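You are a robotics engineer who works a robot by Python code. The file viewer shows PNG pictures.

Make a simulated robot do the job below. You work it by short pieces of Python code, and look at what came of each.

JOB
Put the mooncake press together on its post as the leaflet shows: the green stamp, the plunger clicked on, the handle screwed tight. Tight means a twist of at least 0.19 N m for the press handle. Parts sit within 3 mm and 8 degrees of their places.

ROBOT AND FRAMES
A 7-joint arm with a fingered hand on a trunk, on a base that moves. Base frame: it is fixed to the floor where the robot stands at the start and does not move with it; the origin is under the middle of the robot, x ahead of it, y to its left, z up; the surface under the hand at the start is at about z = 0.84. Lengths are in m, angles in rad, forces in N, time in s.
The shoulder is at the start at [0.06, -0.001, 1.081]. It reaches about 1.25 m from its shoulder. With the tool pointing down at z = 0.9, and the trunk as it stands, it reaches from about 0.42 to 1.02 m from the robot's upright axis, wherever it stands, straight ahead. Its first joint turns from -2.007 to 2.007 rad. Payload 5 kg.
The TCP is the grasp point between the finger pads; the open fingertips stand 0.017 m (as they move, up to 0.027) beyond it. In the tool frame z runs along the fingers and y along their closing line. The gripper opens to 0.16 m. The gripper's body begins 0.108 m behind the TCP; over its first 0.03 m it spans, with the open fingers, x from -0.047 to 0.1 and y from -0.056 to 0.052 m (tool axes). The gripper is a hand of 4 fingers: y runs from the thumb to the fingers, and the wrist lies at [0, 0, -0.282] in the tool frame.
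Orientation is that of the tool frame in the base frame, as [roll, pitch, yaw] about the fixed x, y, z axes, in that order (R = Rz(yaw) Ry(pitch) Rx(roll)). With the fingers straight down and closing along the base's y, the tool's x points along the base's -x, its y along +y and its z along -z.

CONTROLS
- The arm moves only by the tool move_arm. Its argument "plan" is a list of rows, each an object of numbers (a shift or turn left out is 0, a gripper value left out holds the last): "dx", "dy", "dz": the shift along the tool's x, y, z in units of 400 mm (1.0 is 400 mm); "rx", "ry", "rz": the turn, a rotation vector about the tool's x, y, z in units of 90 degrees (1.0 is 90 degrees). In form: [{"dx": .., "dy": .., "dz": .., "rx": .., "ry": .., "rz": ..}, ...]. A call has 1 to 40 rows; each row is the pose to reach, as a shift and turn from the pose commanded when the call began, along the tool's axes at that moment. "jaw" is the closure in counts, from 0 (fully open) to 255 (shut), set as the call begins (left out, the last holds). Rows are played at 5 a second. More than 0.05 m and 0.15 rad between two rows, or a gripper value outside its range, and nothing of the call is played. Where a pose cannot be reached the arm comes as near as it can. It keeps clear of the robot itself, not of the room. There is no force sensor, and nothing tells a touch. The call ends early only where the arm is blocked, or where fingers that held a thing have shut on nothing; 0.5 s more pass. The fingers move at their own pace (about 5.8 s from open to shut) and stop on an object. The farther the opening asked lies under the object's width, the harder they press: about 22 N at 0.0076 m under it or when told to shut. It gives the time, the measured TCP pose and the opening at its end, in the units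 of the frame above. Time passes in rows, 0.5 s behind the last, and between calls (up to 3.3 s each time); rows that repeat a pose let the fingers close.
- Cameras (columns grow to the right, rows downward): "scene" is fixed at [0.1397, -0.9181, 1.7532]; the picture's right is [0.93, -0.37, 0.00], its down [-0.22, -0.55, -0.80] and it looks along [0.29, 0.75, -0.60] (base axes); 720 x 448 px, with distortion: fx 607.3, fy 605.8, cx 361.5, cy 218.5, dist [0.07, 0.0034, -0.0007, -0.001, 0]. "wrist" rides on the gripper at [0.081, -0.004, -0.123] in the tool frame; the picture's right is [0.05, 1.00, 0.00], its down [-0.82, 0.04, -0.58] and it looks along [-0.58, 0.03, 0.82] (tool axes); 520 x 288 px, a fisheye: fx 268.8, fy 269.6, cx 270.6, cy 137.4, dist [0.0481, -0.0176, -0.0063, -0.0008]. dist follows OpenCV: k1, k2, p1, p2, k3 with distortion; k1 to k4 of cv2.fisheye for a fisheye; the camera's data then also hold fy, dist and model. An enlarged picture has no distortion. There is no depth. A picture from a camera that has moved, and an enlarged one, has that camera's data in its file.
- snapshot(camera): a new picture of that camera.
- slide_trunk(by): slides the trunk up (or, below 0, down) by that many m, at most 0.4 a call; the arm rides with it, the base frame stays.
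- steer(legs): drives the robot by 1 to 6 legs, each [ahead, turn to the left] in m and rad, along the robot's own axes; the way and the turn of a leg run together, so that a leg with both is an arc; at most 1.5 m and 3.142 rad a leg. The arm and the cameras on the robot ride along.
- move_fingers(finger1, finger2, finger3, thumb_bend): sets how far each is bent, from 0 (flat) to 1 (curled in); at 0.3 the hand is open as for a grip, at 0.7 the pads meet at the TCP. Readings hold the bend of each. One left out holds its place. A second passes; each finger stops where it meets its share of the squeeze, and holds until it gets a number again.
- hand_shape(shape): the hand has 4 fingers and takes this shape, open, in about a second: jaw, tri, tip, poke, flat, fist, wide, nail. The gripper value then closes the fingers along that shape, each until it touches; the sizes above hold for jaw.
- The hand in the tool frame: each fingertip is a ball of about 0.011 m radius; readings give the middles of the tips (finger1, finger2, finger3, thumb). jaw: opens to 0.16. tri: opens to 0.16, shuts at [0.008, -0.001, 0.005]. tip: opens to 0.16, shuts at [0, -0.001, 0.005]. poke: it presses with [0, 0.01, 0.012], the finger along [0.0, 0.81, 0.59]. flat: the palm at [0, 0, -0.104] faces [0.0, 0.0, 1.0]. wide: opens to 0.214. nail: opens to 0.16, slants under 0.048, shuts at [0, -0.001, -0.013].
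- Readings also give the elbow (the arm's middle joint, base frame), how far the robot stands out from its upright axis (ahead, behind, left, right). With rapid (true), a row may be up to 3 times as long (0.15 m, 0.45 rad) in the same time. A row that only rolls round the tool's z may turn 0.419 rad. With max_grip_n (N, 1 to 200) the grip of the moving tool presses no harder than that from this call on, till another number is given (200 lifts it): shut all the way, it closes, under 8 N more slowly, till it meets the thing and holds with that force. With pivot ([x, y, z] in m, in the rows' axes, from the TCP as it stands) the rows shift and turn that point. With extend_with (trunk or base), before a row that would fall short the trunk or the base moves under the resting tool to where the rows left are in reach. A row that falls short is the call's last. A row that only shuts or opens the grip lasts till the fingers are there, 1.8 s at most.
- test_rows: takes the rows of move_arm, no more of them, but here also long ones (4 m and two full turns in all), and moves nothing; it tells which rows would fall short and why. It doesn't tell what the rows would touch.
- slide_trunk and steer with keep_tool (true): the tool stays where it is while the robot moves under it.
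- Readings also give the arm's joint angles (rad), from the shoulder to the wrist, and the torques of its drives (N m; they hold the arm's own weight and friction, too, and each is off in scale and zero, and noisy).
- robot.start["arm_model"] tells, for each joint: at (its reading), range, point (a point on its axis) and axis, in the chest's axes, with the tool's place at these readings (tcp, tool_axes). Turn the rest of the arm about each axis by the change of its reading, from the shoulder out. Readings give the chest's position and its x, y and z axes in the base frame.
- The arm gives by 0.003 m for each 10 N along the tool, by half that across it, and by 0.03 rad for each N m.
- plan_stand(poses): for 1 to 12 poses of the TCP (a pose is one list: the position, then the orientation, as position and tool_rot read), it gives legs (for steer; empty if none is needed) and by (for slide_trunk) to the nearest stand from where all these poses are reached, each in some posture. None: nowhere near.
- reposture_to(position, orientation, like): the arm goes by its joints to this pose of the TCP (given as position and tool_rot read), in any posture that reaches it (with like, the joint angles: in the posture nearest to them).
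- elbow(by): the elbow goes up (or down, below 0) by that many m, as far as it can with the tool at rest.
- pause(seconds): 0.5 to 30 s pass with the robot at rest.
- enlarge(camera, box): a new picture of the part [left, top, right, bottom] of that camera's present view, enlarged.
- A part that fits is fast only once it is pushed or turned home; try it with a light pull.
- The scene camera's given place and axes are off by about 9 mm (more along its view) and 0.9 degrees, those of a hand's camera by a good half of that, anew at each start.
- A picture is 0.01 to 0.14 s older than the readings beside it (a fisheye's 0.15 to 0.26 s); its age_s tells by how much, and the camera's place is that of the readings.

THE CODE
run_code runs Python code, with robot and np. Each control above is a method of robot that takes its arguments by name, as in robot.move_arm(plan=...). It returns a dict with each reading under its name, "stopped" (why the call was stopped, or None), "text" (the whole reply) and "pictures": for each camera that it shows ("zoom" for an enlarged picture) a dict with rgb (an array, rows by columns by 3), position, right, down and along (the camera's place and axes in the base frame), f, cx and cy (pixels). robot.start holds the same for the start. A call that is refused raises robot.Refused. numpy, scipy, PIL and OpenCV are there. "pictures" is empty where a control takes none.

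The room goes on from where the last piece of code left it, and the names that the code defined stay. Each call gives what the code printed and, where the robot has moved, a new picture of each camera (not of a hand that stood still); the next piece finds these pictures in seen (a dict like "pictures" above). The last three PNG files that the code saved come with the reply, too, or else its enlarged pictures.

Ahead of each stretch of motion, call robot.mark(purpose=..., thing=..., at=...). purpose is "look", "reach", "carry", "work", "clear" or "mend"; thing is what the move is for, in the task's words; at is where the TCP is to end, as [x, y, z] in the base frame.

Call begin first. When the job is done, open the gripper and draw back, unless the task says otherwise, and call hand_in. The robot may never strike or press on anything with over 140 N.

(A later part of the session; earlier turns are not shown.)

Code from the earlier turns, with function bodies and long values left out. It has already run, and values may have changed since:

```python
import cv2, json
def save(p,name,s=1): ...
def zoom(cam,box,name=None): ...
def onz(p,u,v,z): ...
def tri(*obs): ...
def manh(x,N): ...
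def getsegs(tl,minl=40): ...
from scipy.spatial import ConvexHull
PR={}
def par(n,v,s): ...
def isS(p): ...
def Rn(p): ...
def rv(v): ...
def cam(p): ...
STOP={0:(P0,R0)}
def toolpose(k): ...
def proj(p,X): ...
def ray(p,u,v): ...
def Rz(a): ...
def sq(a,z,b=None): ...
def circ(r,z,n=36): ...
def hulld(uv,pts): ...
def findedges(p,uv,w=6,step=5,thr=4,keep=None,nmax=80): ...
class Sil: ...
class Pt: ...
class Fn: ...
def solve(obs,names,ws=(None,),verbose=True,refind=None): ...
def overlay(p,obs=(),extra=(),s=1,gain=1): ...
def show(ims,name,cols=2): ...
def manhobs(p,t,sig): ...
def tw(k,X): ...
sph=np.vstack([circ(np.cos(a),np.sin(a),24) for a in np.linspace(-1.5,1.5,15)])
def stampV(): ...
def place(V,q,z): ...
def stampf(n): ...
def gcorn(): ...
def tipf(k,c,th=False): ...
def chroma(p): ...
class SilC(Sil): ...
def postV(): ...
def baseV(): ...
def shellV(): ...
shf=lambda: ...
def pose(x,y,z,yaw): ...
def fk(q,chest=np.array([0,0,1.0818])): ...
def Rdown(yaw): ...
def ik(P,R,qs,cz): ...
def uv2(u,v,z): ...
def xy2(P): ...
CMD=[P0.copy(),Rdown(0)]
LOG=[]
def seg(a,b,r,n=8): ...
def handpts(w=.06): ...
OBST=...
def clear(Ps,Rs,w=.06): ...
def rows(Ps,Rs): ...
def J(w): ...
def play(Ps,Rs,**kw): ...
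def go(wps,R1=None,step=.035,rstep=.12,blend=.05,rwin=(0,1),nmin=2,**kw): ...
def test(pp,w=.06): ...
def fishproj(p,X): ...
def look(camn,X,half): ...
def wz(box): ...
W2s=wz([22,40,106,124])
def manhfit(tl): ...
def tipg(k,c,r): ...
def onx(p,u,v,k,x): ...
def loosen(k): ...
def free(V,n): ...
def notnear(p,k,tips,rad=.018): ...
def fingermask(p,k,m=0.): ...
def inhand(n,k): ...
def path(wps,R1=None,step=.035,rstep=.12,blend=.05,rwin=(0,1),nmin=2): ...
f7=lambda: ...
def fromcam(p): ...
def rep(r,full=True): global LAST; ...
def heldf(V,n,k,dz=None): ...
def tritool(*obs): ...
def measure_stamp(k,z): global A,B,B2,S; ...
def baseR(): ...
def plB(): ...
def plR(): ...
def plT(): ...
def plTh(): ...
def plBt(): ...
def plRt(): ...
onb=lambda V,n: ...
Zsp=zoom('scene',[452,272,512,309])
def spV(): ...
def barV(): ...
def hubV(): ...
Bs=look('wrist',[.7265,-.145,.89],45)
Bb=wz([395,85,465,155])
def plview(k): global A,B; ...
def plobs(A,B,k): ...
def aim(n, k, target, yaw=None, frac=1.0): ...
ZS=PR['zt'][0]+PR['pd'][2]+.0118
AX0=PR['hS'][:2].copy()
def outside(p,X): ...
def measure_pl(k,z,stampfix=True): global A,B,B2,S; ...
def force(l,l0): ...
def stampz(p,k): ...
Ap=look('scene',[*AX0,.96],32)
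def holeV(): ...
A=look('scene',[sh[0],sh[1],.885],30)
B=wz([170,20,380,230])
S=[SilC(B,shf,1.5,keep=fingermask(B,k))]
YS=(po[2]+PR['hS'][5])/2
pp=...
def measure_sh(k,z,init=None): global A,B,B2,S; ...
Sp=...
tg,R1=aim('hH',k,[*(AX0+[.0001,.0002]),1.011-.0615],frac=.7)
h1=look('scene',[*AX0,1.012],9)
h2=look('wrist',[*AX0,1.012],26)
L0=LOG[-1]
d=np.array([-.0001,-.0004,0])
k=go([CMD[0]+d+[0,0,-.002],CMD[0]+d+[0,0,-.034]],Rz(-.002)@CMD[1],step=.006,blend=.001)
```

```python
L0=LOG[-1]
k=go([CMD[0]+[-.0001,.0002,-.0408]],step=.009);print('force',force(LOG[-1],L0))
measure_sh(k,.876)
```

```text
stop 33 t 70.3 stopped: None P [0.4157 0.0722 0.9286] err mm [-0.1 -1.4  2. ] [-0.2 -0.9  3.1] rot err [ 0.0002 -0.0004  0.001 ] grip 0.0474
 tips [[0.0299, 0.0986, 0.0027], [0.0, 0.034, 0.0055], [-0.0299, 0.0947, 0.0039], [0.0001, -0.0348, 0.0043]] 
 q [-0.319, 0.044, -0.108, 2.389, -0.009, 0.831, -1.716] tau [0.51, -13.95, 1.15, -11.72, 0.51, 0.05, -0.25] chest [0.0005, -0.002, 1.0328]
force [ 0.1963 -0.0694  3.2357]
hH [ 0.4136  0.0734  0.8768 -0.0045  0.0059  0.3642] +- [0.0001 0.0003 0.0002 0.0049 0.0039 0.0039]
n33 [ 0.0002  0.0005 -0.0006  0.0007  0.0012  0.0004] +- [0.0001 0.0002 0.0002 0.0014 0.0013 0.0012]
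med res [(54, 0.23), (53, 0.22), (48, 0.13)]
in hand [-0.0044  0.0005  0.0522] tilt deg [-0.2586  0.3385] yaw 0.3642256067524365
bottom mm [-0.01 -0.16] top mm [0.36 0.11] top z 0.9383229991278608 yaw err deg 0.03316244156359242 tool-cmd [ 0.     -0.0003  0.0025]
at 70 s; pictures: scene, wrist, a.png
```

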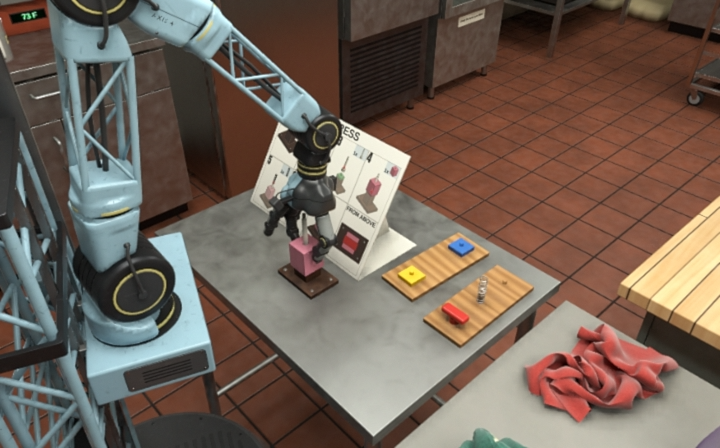

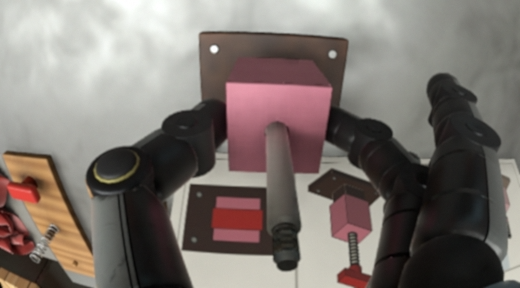

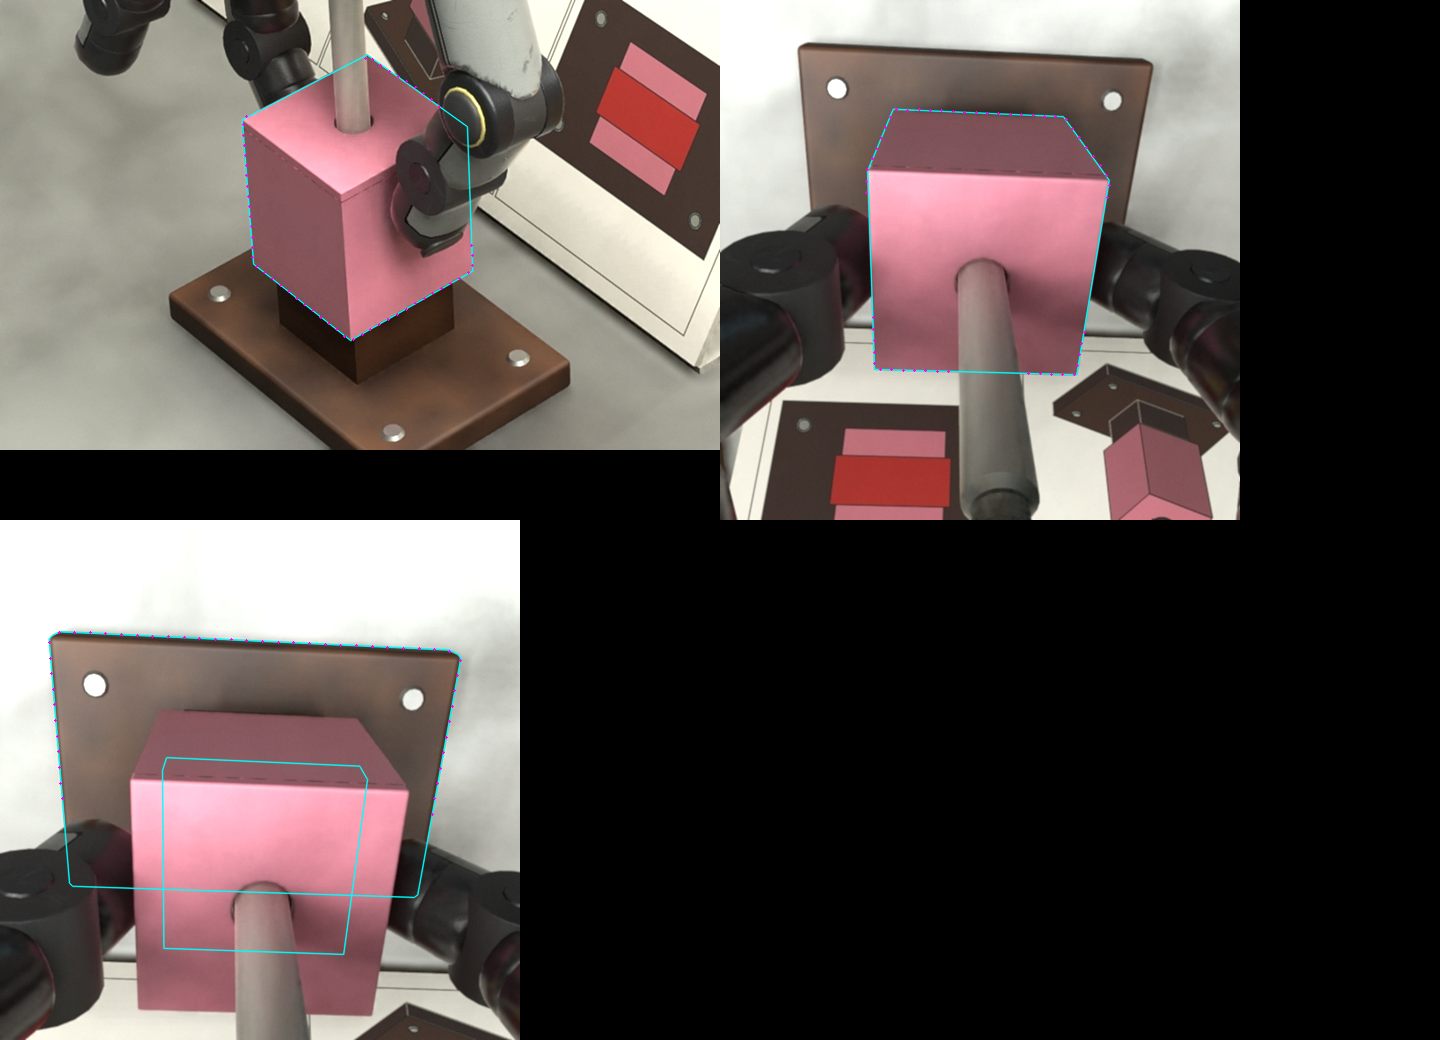

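```python
SHELL=PR['hH'].copy()
robot.mark(purpose='clear',thing='pink shell',at=[float(a) for a in CMD[0]])
k=play([CMD[0]],[CMD[1]],jaw=J(.062))
print(LAST['grip_width'])
if LAST['grip_width']<.057: k=play([CMD[0]],[CMD[1]],jaw=J(.062))
sp=PR['sp'];R1=rv(uv2(.057,0,0))@Rdown(.365)
pp=path([CMD[0]*[1,1,0]+[0,0,1.075],uv2(.45,-.37,1.03),[sp[0],sp[1],.985],[sp[0],sp[1],.935]],R1,blend=.05,step=.045,rwin=(.15,.9))
test(pp,.06);c=clear(*pp,.06);assert c['rod']>.012 and c['leaflet']>.025
robot.mark(purpose='reach',thing='spring',at=[sp[0],sp[1],.908])
k=play(*pp)
As=look('scene',[*AX0,.945],38);Bs=look('wrist',[sp[0],sp[1],.888],50);Bb=look('wrist',[*PR['s_b'][:2],.86],35)
show([overlay(As,extra=[free(shellV(),'hH')]+[free(f(),'hP') for f in (plR,plTh)],gain=1.1),overlay(Bs,extra=[onb(spV,'sp')(),onb(spV,'sp')()[36:]]),overlay(Bb,extra=[stampf('b')()])],'a.png')
```

```text
stop 34 t 72.0 stopped: None P [0.4162 0.0734 0.9266] err mm [ 0.4 -0.2 -0. ] [-0.9 -0.2  0.9] rot err [ 0.0002 -0.0004  0.001 ] grip 0.0624
 tips [[0.0294, 0.1224, -0.0112], [-0.0009, 0.042, 0.0061], [-0.0305, 0.124, -0.0152], [0.0003, -0.0439, 0.0041]] 
 q [-0.319, 0.047, -0.108, 2.391, -0.009, 0.826, -1.716] tau [0.65, -15.24, 1.04, -12.47, 0.43, 0.31, -0.2] chest [0.0006, -0.002, 1.0328]
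0.0624
18 rows {'leaflet': np.float64(0.074), 'spring': np.float64(0.018), 'handle': np.float64(0.073), 'post': np.float64(0.002), 'rod': np.float64(0.006)} every row is in reach
fingertips at the last pose, as now bent (base frame): [[0.655, -0.043, 0.955], [0.712, -0.106, 0.933], [0.711, -0.02, 0.959], [0.742, -0.186, 0.93]]
Traceback (most recent call last):
  File "code63", line 9, in <module>
    test(pp,.06);c=clear(*pp,.06);assert c['rod']>.012 and c['leaflet']>.025
                                         ^^^^^^^^^^^^^^^^^^^^^^^^^^^^^^^^^^^
AssertionError
at 72 s; pictures: scene, wrist
```

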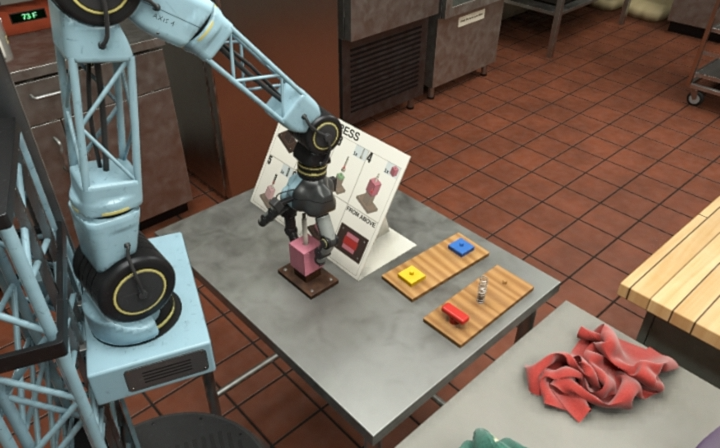

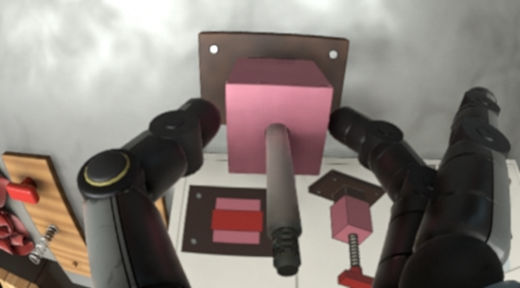

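```python
pp=path([CMD[0]*[1,1,0]+[0,0,1.075],uv2(.44,-.37,1.06),[sp[0],sp[1],.99],[sp[0],sp[1],.935]],R1,blend=.045,step=.045,rwin=(.15,.9))
cl=[float(clear([P],[R],.06)['rod']) for P,R in zip(*pp)];print(cl,clear(*pp,.06));assert min(cl[2:])>.015 and clear(*pp,.06)['leaflet']>.025
robot.mark(purpose='reach',thing='spring',at=[sp[0],sp[1],.908])
k=play(*pp)
As=look('scene',[*AX0,.945],38);Bs=look('wrist',[sp[0],sp[1],.888],50);Bb=look('wrist',[*PR['s_b'][:2],.86],35)
show([overlay(As,extra=[free(shellV(),'hH')]+[free(f(),'hP') for f in (plR,plTh)],gain=1.1),overlay(Bs,extra=[onb(spV,'sp')(),onb(spV,'sp')()[36:]]),overlay(Bb,extra=[stampf('b')()])],'a.png')
```

```text
[0.006, 0.021, 0.021, 0.024, 0.028, 0.038, 0.055, 0.063, 0.088, 0.123, 0.154, 0.169, 0.184, 0.207, 0.233, 0.247, 0.248, 0.248, 0.248] {'leaflet': np.float64(0.073), 'spring': np.float64(0.018), 'handle': np.float64(0.073), 'post': np.float64(0.002), 'rod': np.float64(0.006)}
stop 35 t 76.1 stopped: None P [ 0.7268 -0.1452  0.9363] err mm [ 0.3 -0.1  1.3] [ 0.1 -0.7 -0. ] rot err [ 0.0018 -0.0004 -0.0014] grip 0.0624
 tips [[0.0301, 0.1258, -0.0153], [-0.0009, 0.042, 0.0061], [-0.03, 0.1247, -0.0147], [0.0003, -0.0439, 0.0041]] 
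 q [-0.019, 0.546, -0.347, 1.649, 0.265, 1.025, -2.365] tau [0.85, -37.7, -2.61, -14.82, 0.55, 0.16, -0.28] chest [0.0001, -0.0009, 1.0314]
at 76 s; pictures: scene, wrist, a.png
```

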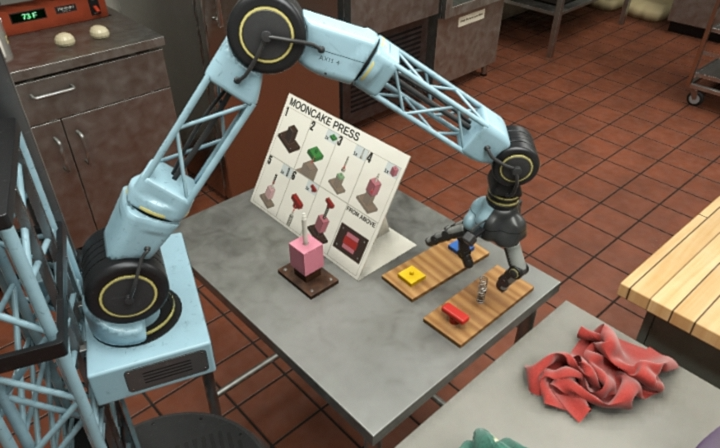

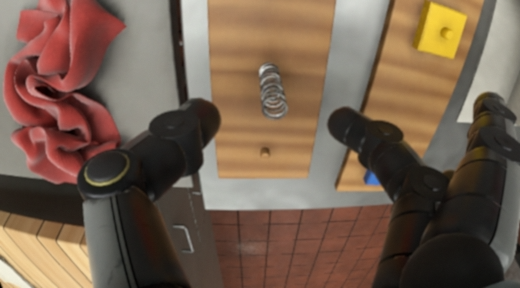

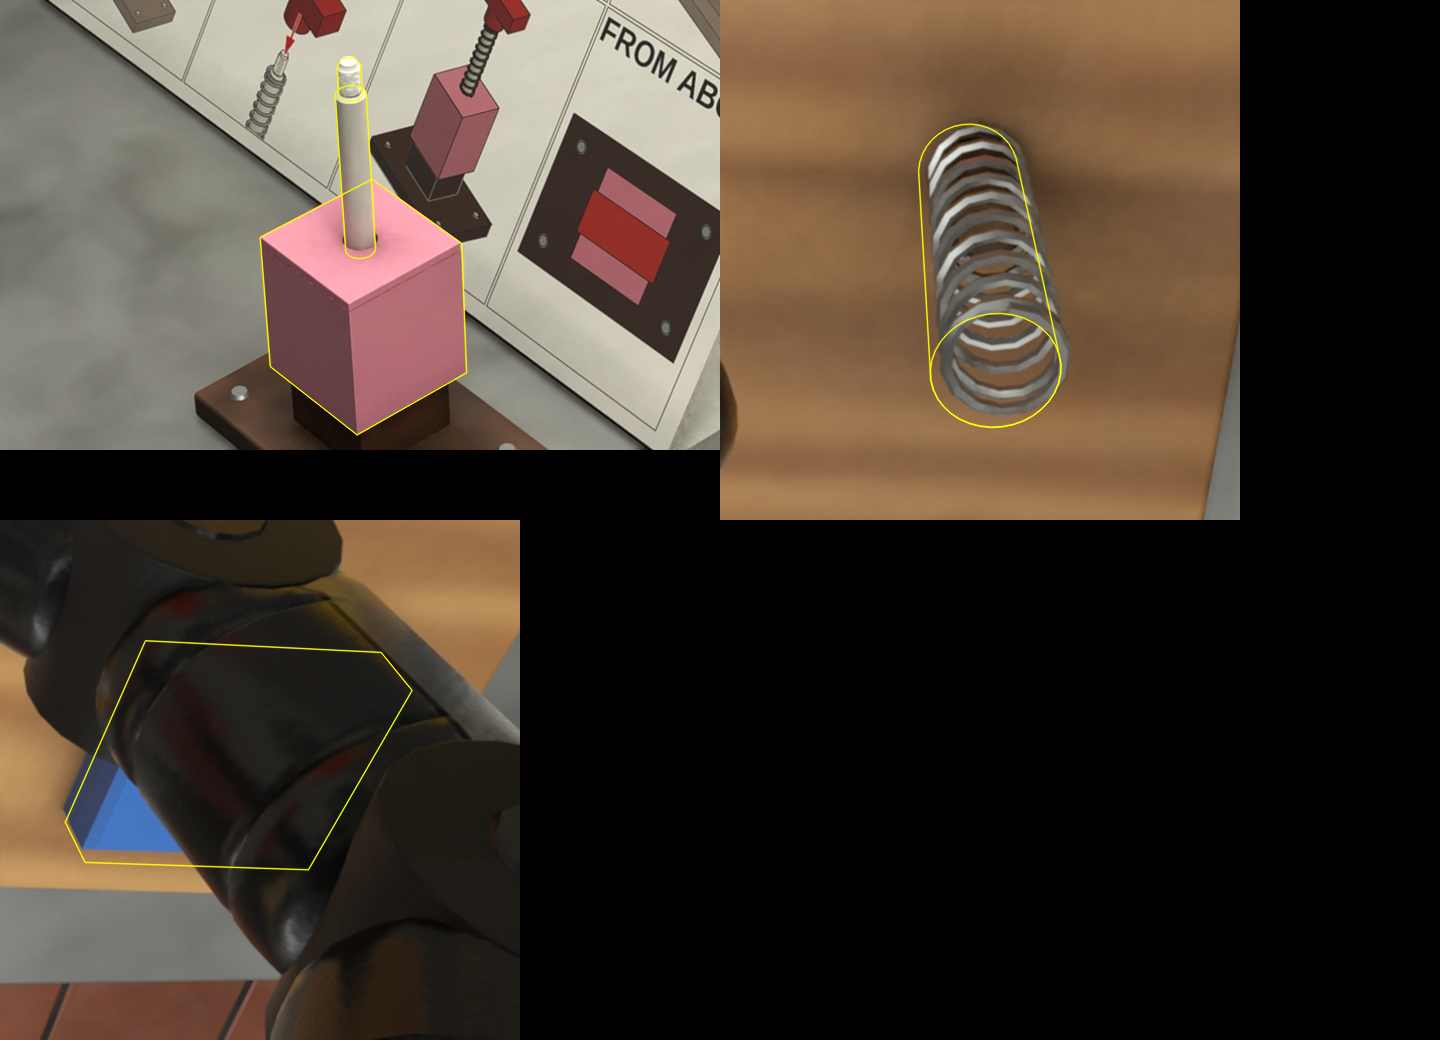

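```python
By=wz([405,0,475,70]);S=[SilC(By,stampf('y'),3)]
par('hG',[sp[0],sp[1],PR['zb'][0],0,0,0],[.003,.003,.0003,.03,.03,1e-6])
def spE(z): return lambda:free(circ(PR['spd'][0],.0007 if z==0 else PR['spd'][1]-.0007),'hG')
S+=[Pt(Bs,lambda:spE(1)().mean(0),(284,357),2),Pt(Zsp,lambda:spE(1)().mean(0),(383,84),1.5),Pt(Zsp,lambda:spE(0)().mean(0),(342,358),2),Pt(W2s,lambda:spE(1)().mean(0),(177,340),3)]
solve(S,['hG','spd','n%d'%k],ws=(20,8),verbose=False)
S+=[SilC(Bs,spE(0),2,keep=lambda q,n:n[1]<-.1),SilC(Bs,spE(1),2,keep=lambda q,n:n[1]>-.1),SilC(Zsp,spE(1),2,keep=lambda q,n:n[1]<.1)]
solve(S,['hG','spd','n%d'%k],ws=(6,4))
T,R=toolpose(k);c=free(np.array([[0,0,.050]]),'hG')[0];print(T-CMD[0],c)
tg=c-R@[0,0,.005]+(CMD[0]-T)
show([overlay(p,S) for p in (Bs,Zsp,By)],'b.png')
k=go([tg],step=.006,jaw=J(.023))
A=look('scene',c,22);B=wz([195,30,355,190]);ft=np.array(LAST['fingertips'])
S=[SilC(B,spE(0),2,keep=lambda q,n:n[1]<-.1),SilC(B,spE(1),2,keep=lambda q,n:n[1]>.3)];solve(S,['n%d'%k],ws=(8,4));T,R=toolpose(k);print(R.T@(c-T))
E=[tw(k,ft[1]+.011*sph),tw(k,ft[3]+.013*sph)]
show([overlay(p,S,extra=E,gain=1.3) for p in (A,B)],'a.png')
```

```text
hG [ 0.7271 -0.1439  0.8523  0.0128 -0.0213  0.    ] +- [0.0002 0.0003 0.0003 0.0047 0.0044 0.    ]
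spd [0.0087 0.0647] +- [0.0001 0.0004]
n35 [-0.0004 -0.0006  0.0033  0.0005  0.0017  0.0021] +- [0.0002 0.0002 0.0003 0.0012 0.0014 0.001 ]
med res [(80, 0.1), (2, 0.51), (2, 1.12), (2, 2.93), (2, 0.26), (13, 0.22), (23, 0.21), (27, 0.24)]
[-0.0003 -0.0013  0.0033] [ 0.726  -0.1445  0.9023]
stop 36 t 78.3 stopped: None P [ 0.7263 -0.1442  0.9052] err mm [-0.2 -0.7  1.2] [ 0.4 -1.   1.8] rot err [ 0.0018 -0.0004 -0.0014] grip 0.0227
 tips [[0.03, 0.1228, -0.0142], [0.0002, 0.0224, 0.0057], [-0.0303, 0.1216, -0.0114], [0.0, -0.0242, 0.0041]] 
 q [-0.009, 0.574, -0.33, 1.676, 0.274, 0.969, -2.374] tau [0.42, -38.02, -2.59, -14.38, 0.56, 0.23, -0.27] chest [0.0001, -0.001, 1.0314]
n36 [-0.0017 -0.0007  0.0003 -0.0002  0.0009  0.    ] +- [0.0002 0.0002 0.0004 0.0014 0.0014 0.0015]
med res [(21, 0.31), (24, 0.18)]
[-0.001   0.0001  0.0038]
at 78 s; pictures: scene, wrist, b.png, a.png
```

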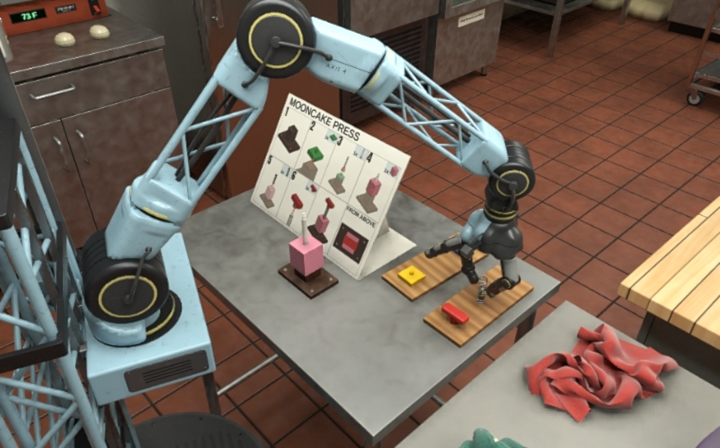

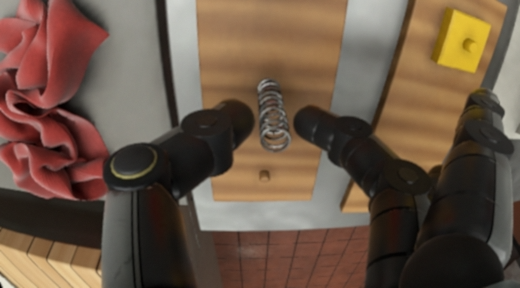

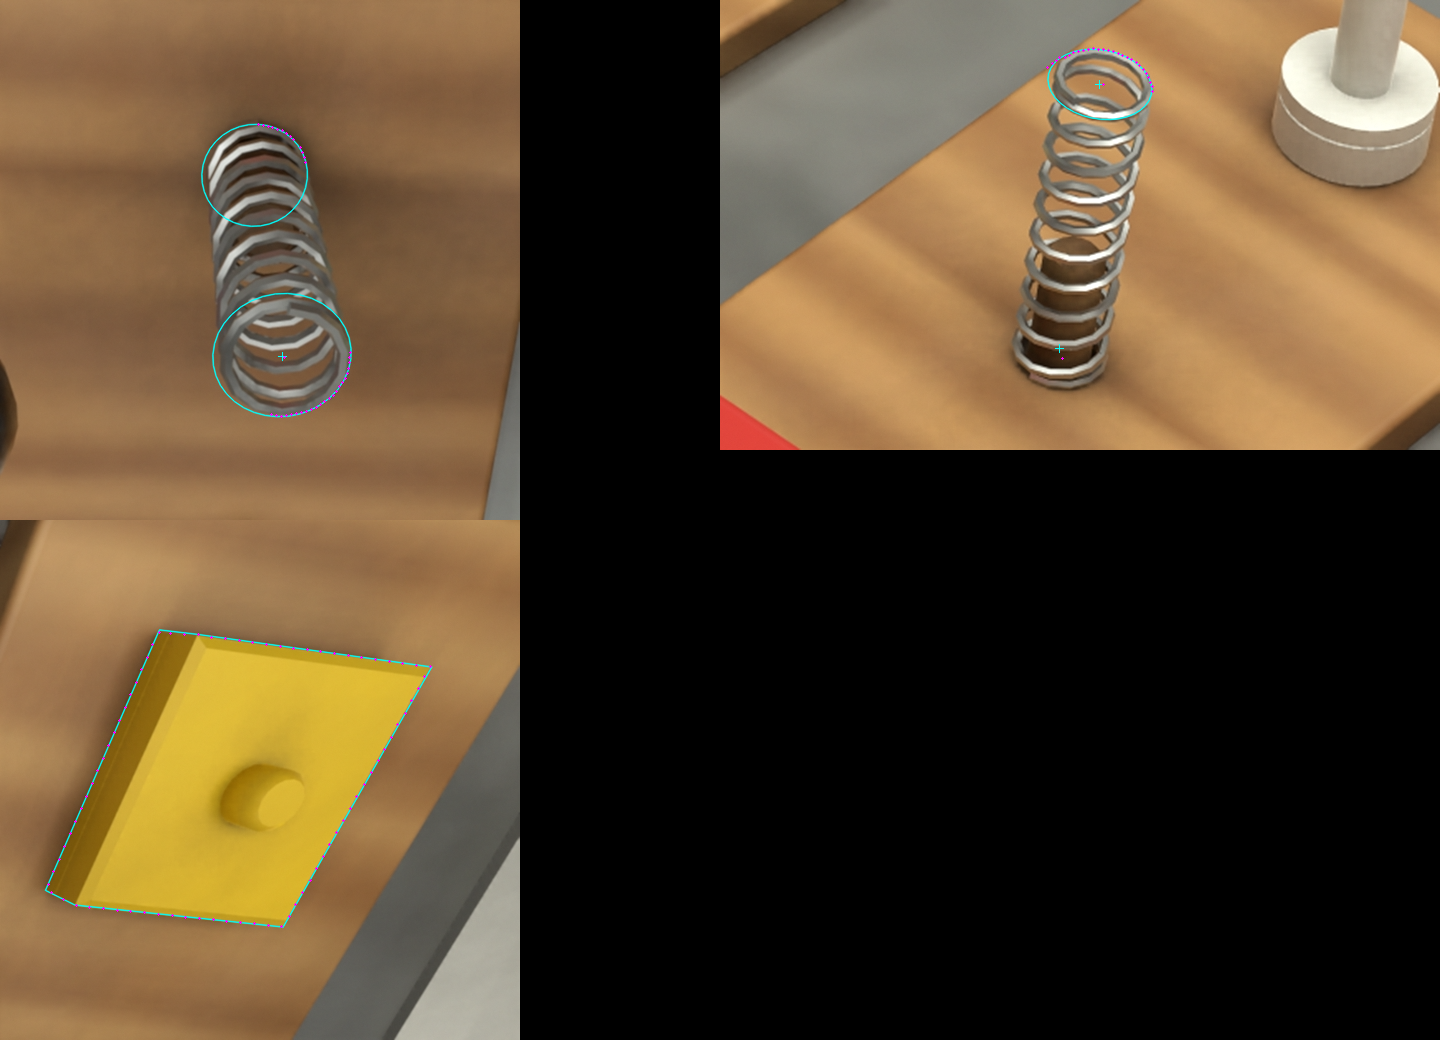

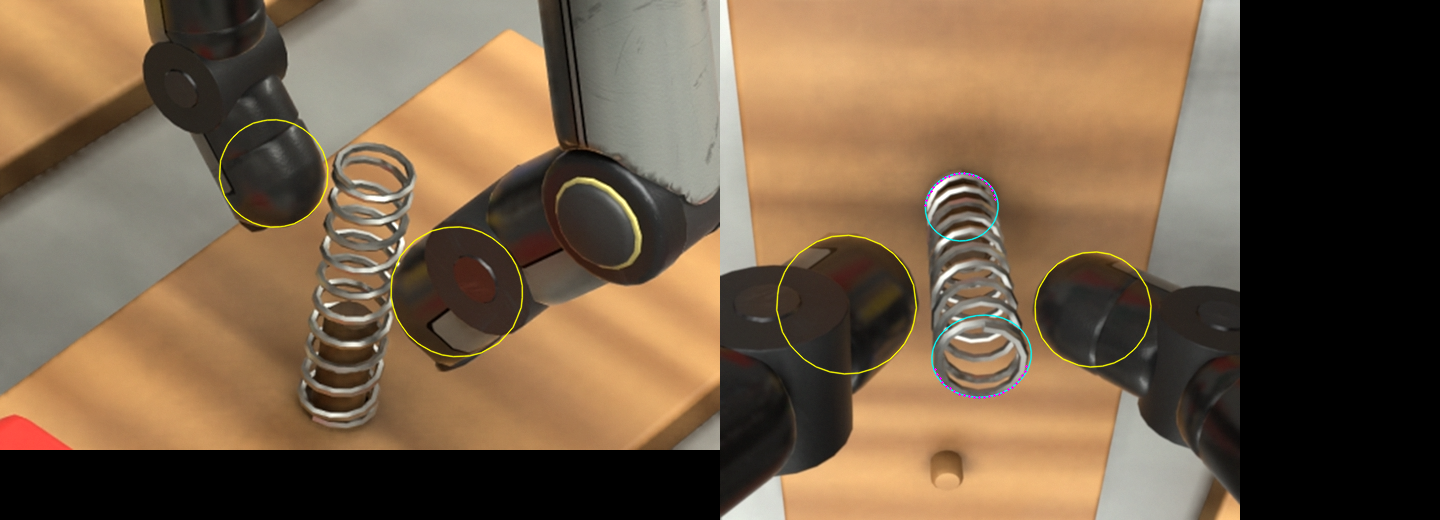

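```python
P=CMD[0]+uv2(.0006,.0002,0)
k=play([P]*5,[CMD[1]]*5,jaw=255,max_grip_n=8)
assert .009<LAST['grip_width']<.0165
robot.mark(purpose='carry',thing='spring',at=[*map(float,AX0),.993])
k=go([CMD[0]+[0,0,.04]],step=.009)
def greyhull(p,X,k,smax=.2,vmin=75):
    im=cv2.GaussianBlur(p['rgb'].astype(np.uint8),(0,0),.6).astype(float);v=im.max(2);s=(v-im.min(2))/(v+1)
    roi=np.zeros(v.shape,np.uint8);uv=proj(p,X);cv2.fillConvexPoly(roi,uv[ConvexHull(uv).vertices].astype(np.int32),1)
    m=((s<smax)&(v>vmin)&(roi>0)).astype(np.uint8);m=cv2.morphologyEx(m,cv2.MORPH_OPEN,np.ones((2,2),np.uint8))
    return m
A=look('scene',CMD[0]-[0,0,.022],20);B=wz([225,60,325,160])
par('hG',[.7268,-.144,.892,0,0,0],[.003,.003,.003,.04,.04,1e-6]);PR['spd'][:]=[.008,.0647]
ROI=lambda:free(np.vstack([circ(.011,-.004),circ(.011,.069)]),'hG')
ms=[greyhull(p,ROI(),k) for p in (A,B)]
show([overlay(p,extra=[free(spV(),'hG')],gain=1.3) for p in (A,B)]+[np.dstack([m*255]*3) for m in ms],'a.png')
```

```text
stop 37 t 80.4 stopped: None P [ 0.7272 -0.1444  0.9053] err mm [ 0.3 -1.3  1.3] [-0.1 -0.5  0.9] rot err [ 0.0018 -0.0004 -0.0014] grip 0.0154
 tips [[0.0296, 0.097, 0.0022], [-0.0005, 0.0167, 0.0051], [-0.0297, 0.0983, 0.0028], [0.0002, -0.0187, 0.0035]] 
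 q [-0.009, 0.576, -0.33, 1.674, 0.274, 0.969, -2.372] tau [0.45, -37.99, -2.55, -14.52, 0.58, 0.24, -0.24] chest [0.0001, -0.0011, 1.0314]
stop 38 t 82.6 stopped: None P [ 0.7262 -0.1445  0.9455] err mm [-0.7 -1.4  1.5] [-1.8 -1.3  2.3] rot err [ 0.0018 -0.0004 -0.0014] grip 0.0154
 tips [[0.0301, 0.0947, 0.0051], [-0.0005, 0.0167, 0.0051], [-0.0299, 0.094, 0.004], [0.0002, -0.0187, 0.0035]] 
 q [-0.01, 0.532, -0.333, 1.646, 0.25, 1.035, -2.351] tau [0.41, -36.9, -2.44, -14.62, 0.54, 0.15, -0.22] chest [-0.0, -0.001, 1.0314]
at 83 s; pictures: scene, wrist, a.png
```

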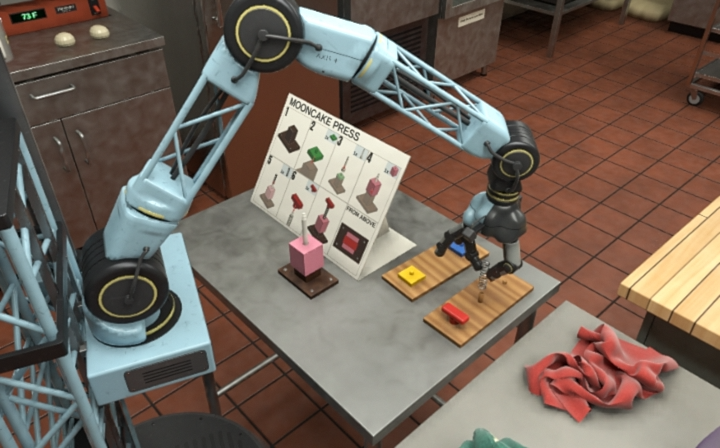

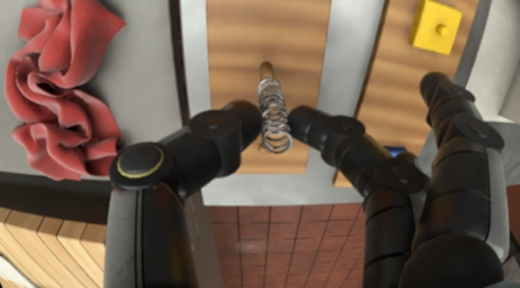

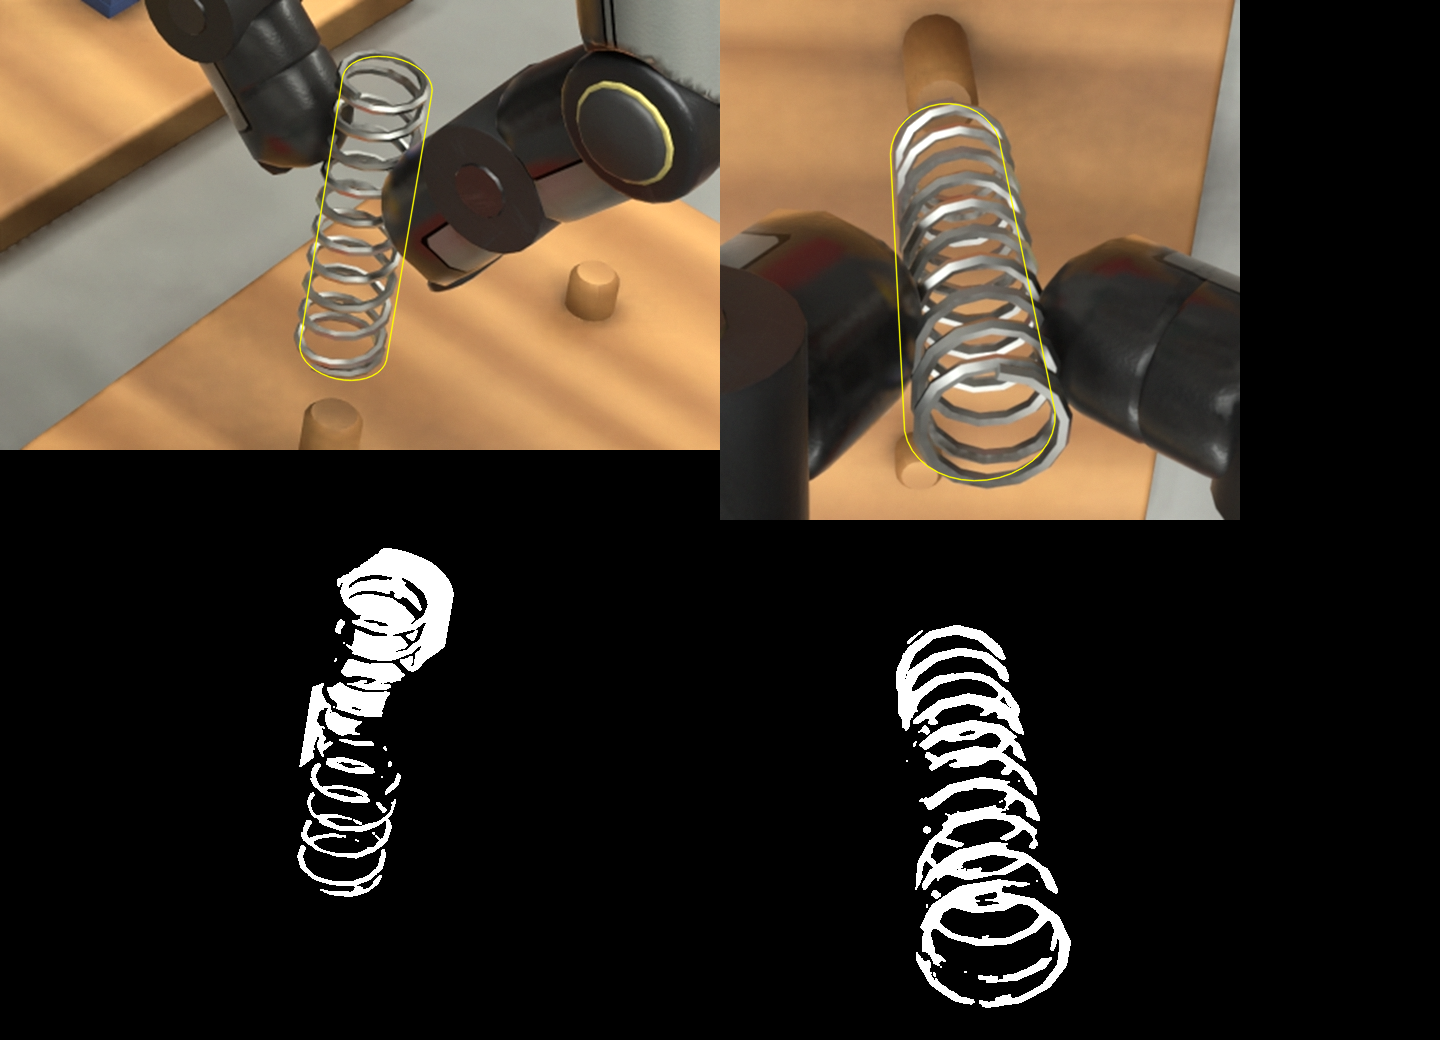

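```python
def spV(): r,h=PR['spd'];return np.vstack([circ(r-.0005,.0002),circ(r,.0008),circ(r,h-.0008),circ(r-.0005,h-.0002)])
class Fix(Sil):
    def __init__(s,p,f,pts,sig=1.5): Sil.__init__(s,p,f,sig);s.pts=np.array(pts,float)
    def find(s,w): pass
gf=lambda:free(spV(),'hG');By=wz([402,0,472,70])
S=[Fix(A,gf,[(295,330),(299,297),(307,255),(315,205),(339,75),(384,355),(391,320),(396,287),(400,255),(428,88),(385,50),(345,376)]),
   Fix(B,gf,[(176,160),(178,225),(194,420),(293,160),(300,195),(320,270),(351,425),(236,106),(272,487)],2),SilC(By,stampf('y'),3)]
solve(S,['hG','spd','n%d'%k],ws=(20,8,4));inhand('hG',k);print(toolpose(k)[0]-CMD[0])
Bref=B;KG=k;T,R=toolpose(k);GIN=(R.T@(PR['hG'][:3]-T),R.T@rv([*PR['hG'][3:5],0]))
show([overlay(p,S,gain=1.2) for p in (A,B)],'b.png')
tg,R1=aim('hG',k,[*AX0,1.0183+.006]);tg[:2]+=(toolpose(k)[0]-CMD[0])[:2]*.5;print(tg)
del OBST['spring']
pp=path([CMD[0]+[-.005,0,.08],uv2(.44,-.35,1.09),tg*[1,1,0]+[0,0,1.105],tg],R1,blend=.08,step=.04)
test(pp,.016);assert clear(*pp,.016)['leaflet']>.025
k=play(*pp)
def spview(k):
    global A,B,B2,S
    T,R=STOP[k];c=T+R@GIN[0]
    A=look('scene',c+[0,0,.015],22);B=wz([225,60,325,160]);B2=wz([185,0,365,180])
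    fm=fingermask(B2,k);X=spV()@(R@GIN[1]).T+c;o1=outside(B2,(X-X.mean(0))*1.3+X.mean(0));o2=outside(B2,free(shellV(),'hH'))
    S=[Sil(B2,baseR,1.5,keep=lambda q,n:fm(q,n) and o1(q) and o2(q)),SilC(B2,lambda:free(shellV(),'hH'),1.5,keep=lambda q,n:fm(q,n) and o1(q))]
    solve(S,['n%d'%k],ws=(10,5,3));T,R=toolpose(k);Rg=R@GIN[1]
    PR['hG'][:]=[*(T+R@GIN[0]),-Rg[1,2],Rg[0,2],0];print('spring bottom mm',np.round((PR['hG'][:2]-AX0)*1000,2),PR['hG'][2],'tilt',np.degrees(PR['hG'][3:5]),T-CMD[0])
    E=[gf(),free(plTh(),'hP')]
    show([overlay(p,gain=1.2) for p in (A,B)]+[overlay(p,extra=E,gain=1.2) for p in (A,B)],'a.png')
if not LAST['stopped']: spview(k)
```

```text
hG [ 0.7258 -0.144   0.8931 -0.0043 -0.0023  0.    ] +- [0.0005 0.0005 0.0007 0.0092 0.0104 0.    ]
spd [0.0082 0.0656] +- [0.0001 0.0008]
n38 [ 0.0007 -0.0001 -0.0018 -0.0016 -0.0013 -0.0002] +- [0.0002 0.0003 0.0003 0.0014 0.0014 0.0013]
med res [(12, 0.52), (9, 0.63), (80, 0.11)]
in hand [-0.0001 -0.0024  0.0513] tilt deg [-0.2467 -0.1292] yaw 3.216747905039947e-12
[-0.0011 -0.0014  0.0005]
[0.4143 0.0736 1.0752]
18 rows {'leaflet': np.float64(0.082), 'handle': np.float64(0.082), 'post': np.float64(0.117), 'rod': np.float64(0.032)} would fall short: row 15 (row 15: the arm would meet the robot's body; short by 0.015 m and 0.0 rad; another posture of the arm reaches the last pose; with extend_with the robot looks for a place from which the rows are in reach)
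fingertips at the last pose, as now bent (base frame): [[0.352, 0.151, 1.077], [0.408, 0.089, 1.072], [0.408, 0.172, 1.078], [0.421, 0.056, 1.071]]
stop 39 t 87.3 stopped: None P [0.4127 0.0731 1.0764] err mm [-1.6 -0.5  1.2] [-1.5 -0.6  1.2] rot err [ 0.002  -0.0031  0.0016] grip 0.0149
 tips [[0.0301, 0.0947, 0.0051], [-0.0004, 0.0173, 0.0062], [-0.0299, 0.094, 0.004], [0.0002, -0.0183, 0.003]] 
 q [-0.424, -0.227, -0.225, 2.265, 0.012, 1.105, -1.737] tau [0.42, -6.79, 1.85, -15.81, 0.74, 0.07, -0.25] chest [-0.0, -0.0011, 1.0317]
n39 [ 0.0003 -0.0003 -0.0006  0.0001  0.0003  0.0005] +- [0.0003 0.0002 0.0004 0.0011 0.0012 0.0013]
med res [(66, 0.09), (69, 0.28)]
spring bottom mm [-0.58 -0.14] 1.0243619093906855 tilt [ 0.0348 -0.1117] [-0.0012 -0.0009  0.0006]
at 87 s; pictures: scene, wrist, b.png, a.png
```

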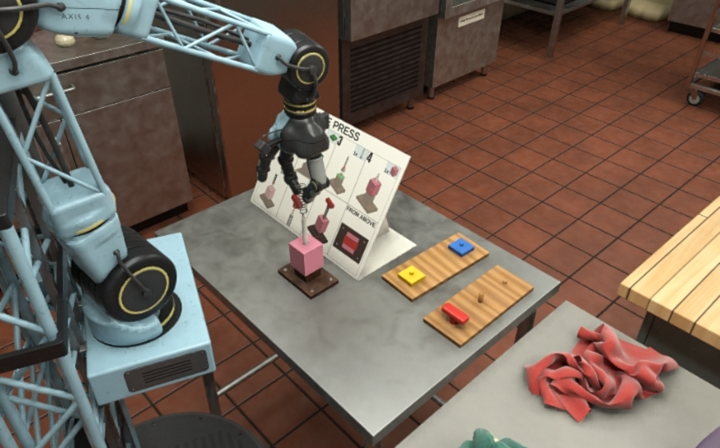

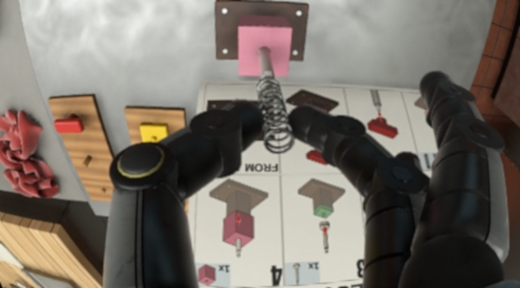

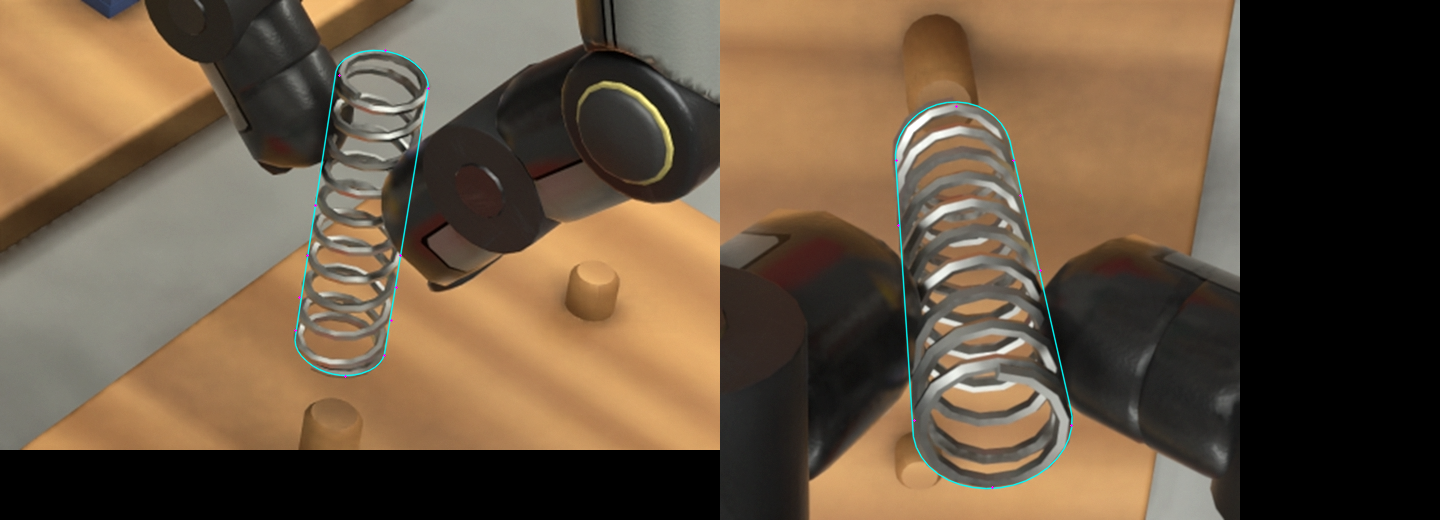

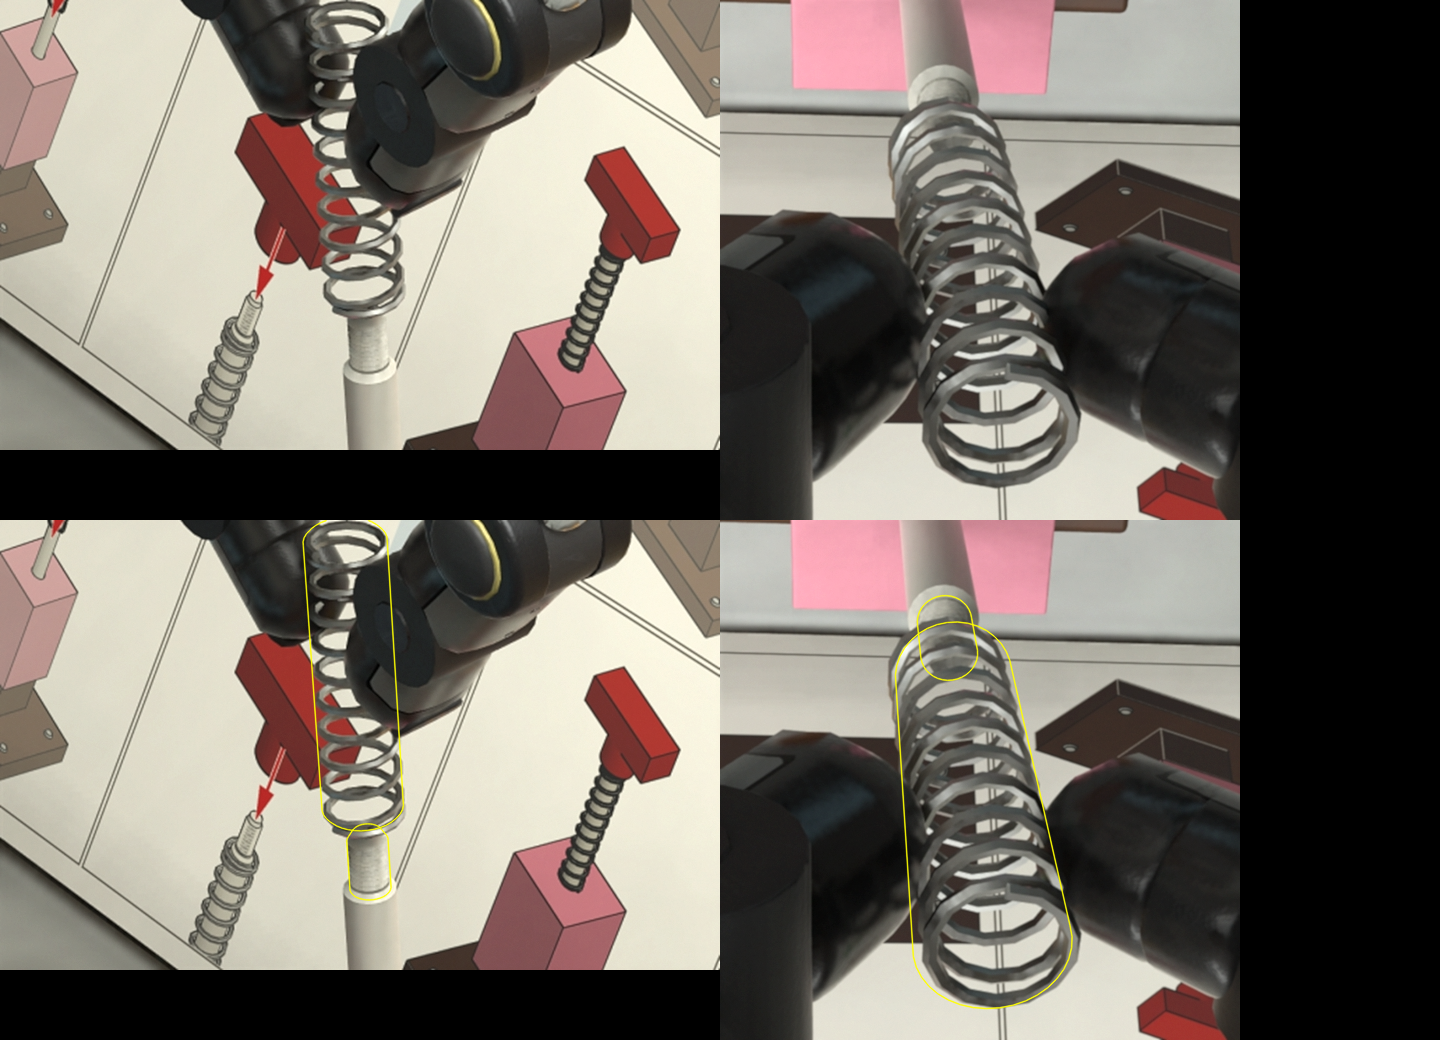

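```python
par('hG',PR['hG'],[.002,.002,.002,.04,.04,1e-6])
S2_=[Fix(A,gf,[(307,20),(312,90),(317,180),(320,245),(323,290),(385,20),(402,250),(404,285),(365,317),(347,2)]),Fix(B,gf,[(169,155),(172,210),(202,425),(284,145),(293,195),(360,420),(230,100),(280,487)],2)]
solve(S+S2_,['hG','n%d'%k],ws=(10,None),refind=[]);inhand('hG',k);print(PR['hG'][:2]-AX0)
T,R=toolpose(k);GIN=(R.T@(PR['hG'][:3]-T),R.T@rv([*PR['hG'][3:5],0]))
show([overlay(p,S2_,gain=1.2) for p in (A,B)],'b.png')
tg,R1=aim('hG',k,[*(AX0+[.0001,.0002]),1.008]);print(tg-CMD[0])
assert np.linalg.norm((tg-CMD[0])[:2])<.004
k=go([tg+[0,0,.012],tg],R1,step=.005,blend=.003,rwin=(0,.35))
spview(k)
```

```text
hG [ 0.4131  0.0724  1.0229 -0.0362  0.0031 -0.    ] +- [0.0002 0.0003 0.0003 0.0058 0.006  0.    ]
n39 [ 0.0001 -0.0004 -0.0007  0.0003 -0.0003  0.0005] +- [0.0002 0.0002 0.0004 0.0011 0.001  0.0013]
med res [(66, 0.1), (69, 0.34), (10, 0.89), (8, 0.43)]
in hand [ 0.     -0.0035  0.0526] tilt deg [-2.0713  0.178 ] yaw -3.9309802102065186e-13
[-0.0004 -0.0012]
[ 0.0004 -0.0005 -0.015 ]
stop 40 t 88.8 stopped: None P [0.4148 0.0714 1.0608] err mm [ 0.2 -1.6  0.6] [-0.1 -1.8  1.9] rot err [ 0.0029 -0.0072 -0.0032] grip 0.0149
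 tips [[0.0301, 0.0947, 0.0051], [-0.0004, 0.0173, 0.0062], [-0.0299, 0.094, 0.004], [0.0002, -0.0183, 0.003]] 
 q [-0.422, -0.218, -0.253, 2.293, 0.049, 1.056, -1.785] tau [0.69, -7.24, 2.08, -15.56, 0.63, 0.18, -0.19] chest [0.0001, -0.0011, 1.0317]
n40 [-0.0002  0.0012 -0.0008  0.0016  0.0001  0.0001] +- [0.0003 0.0002 0.0004 0.0011 0.0012 0.0013]
med res [(66, 0.04), (70, 0.2)]
spring bottom mm [1.24 0.69] 1.0086935787029485 tilt [ 0.1493 -0.0621] [-0.0003 -0.0006  0.0011]
at 89 s; pictures: scene, wrist, b.png, a.png
```

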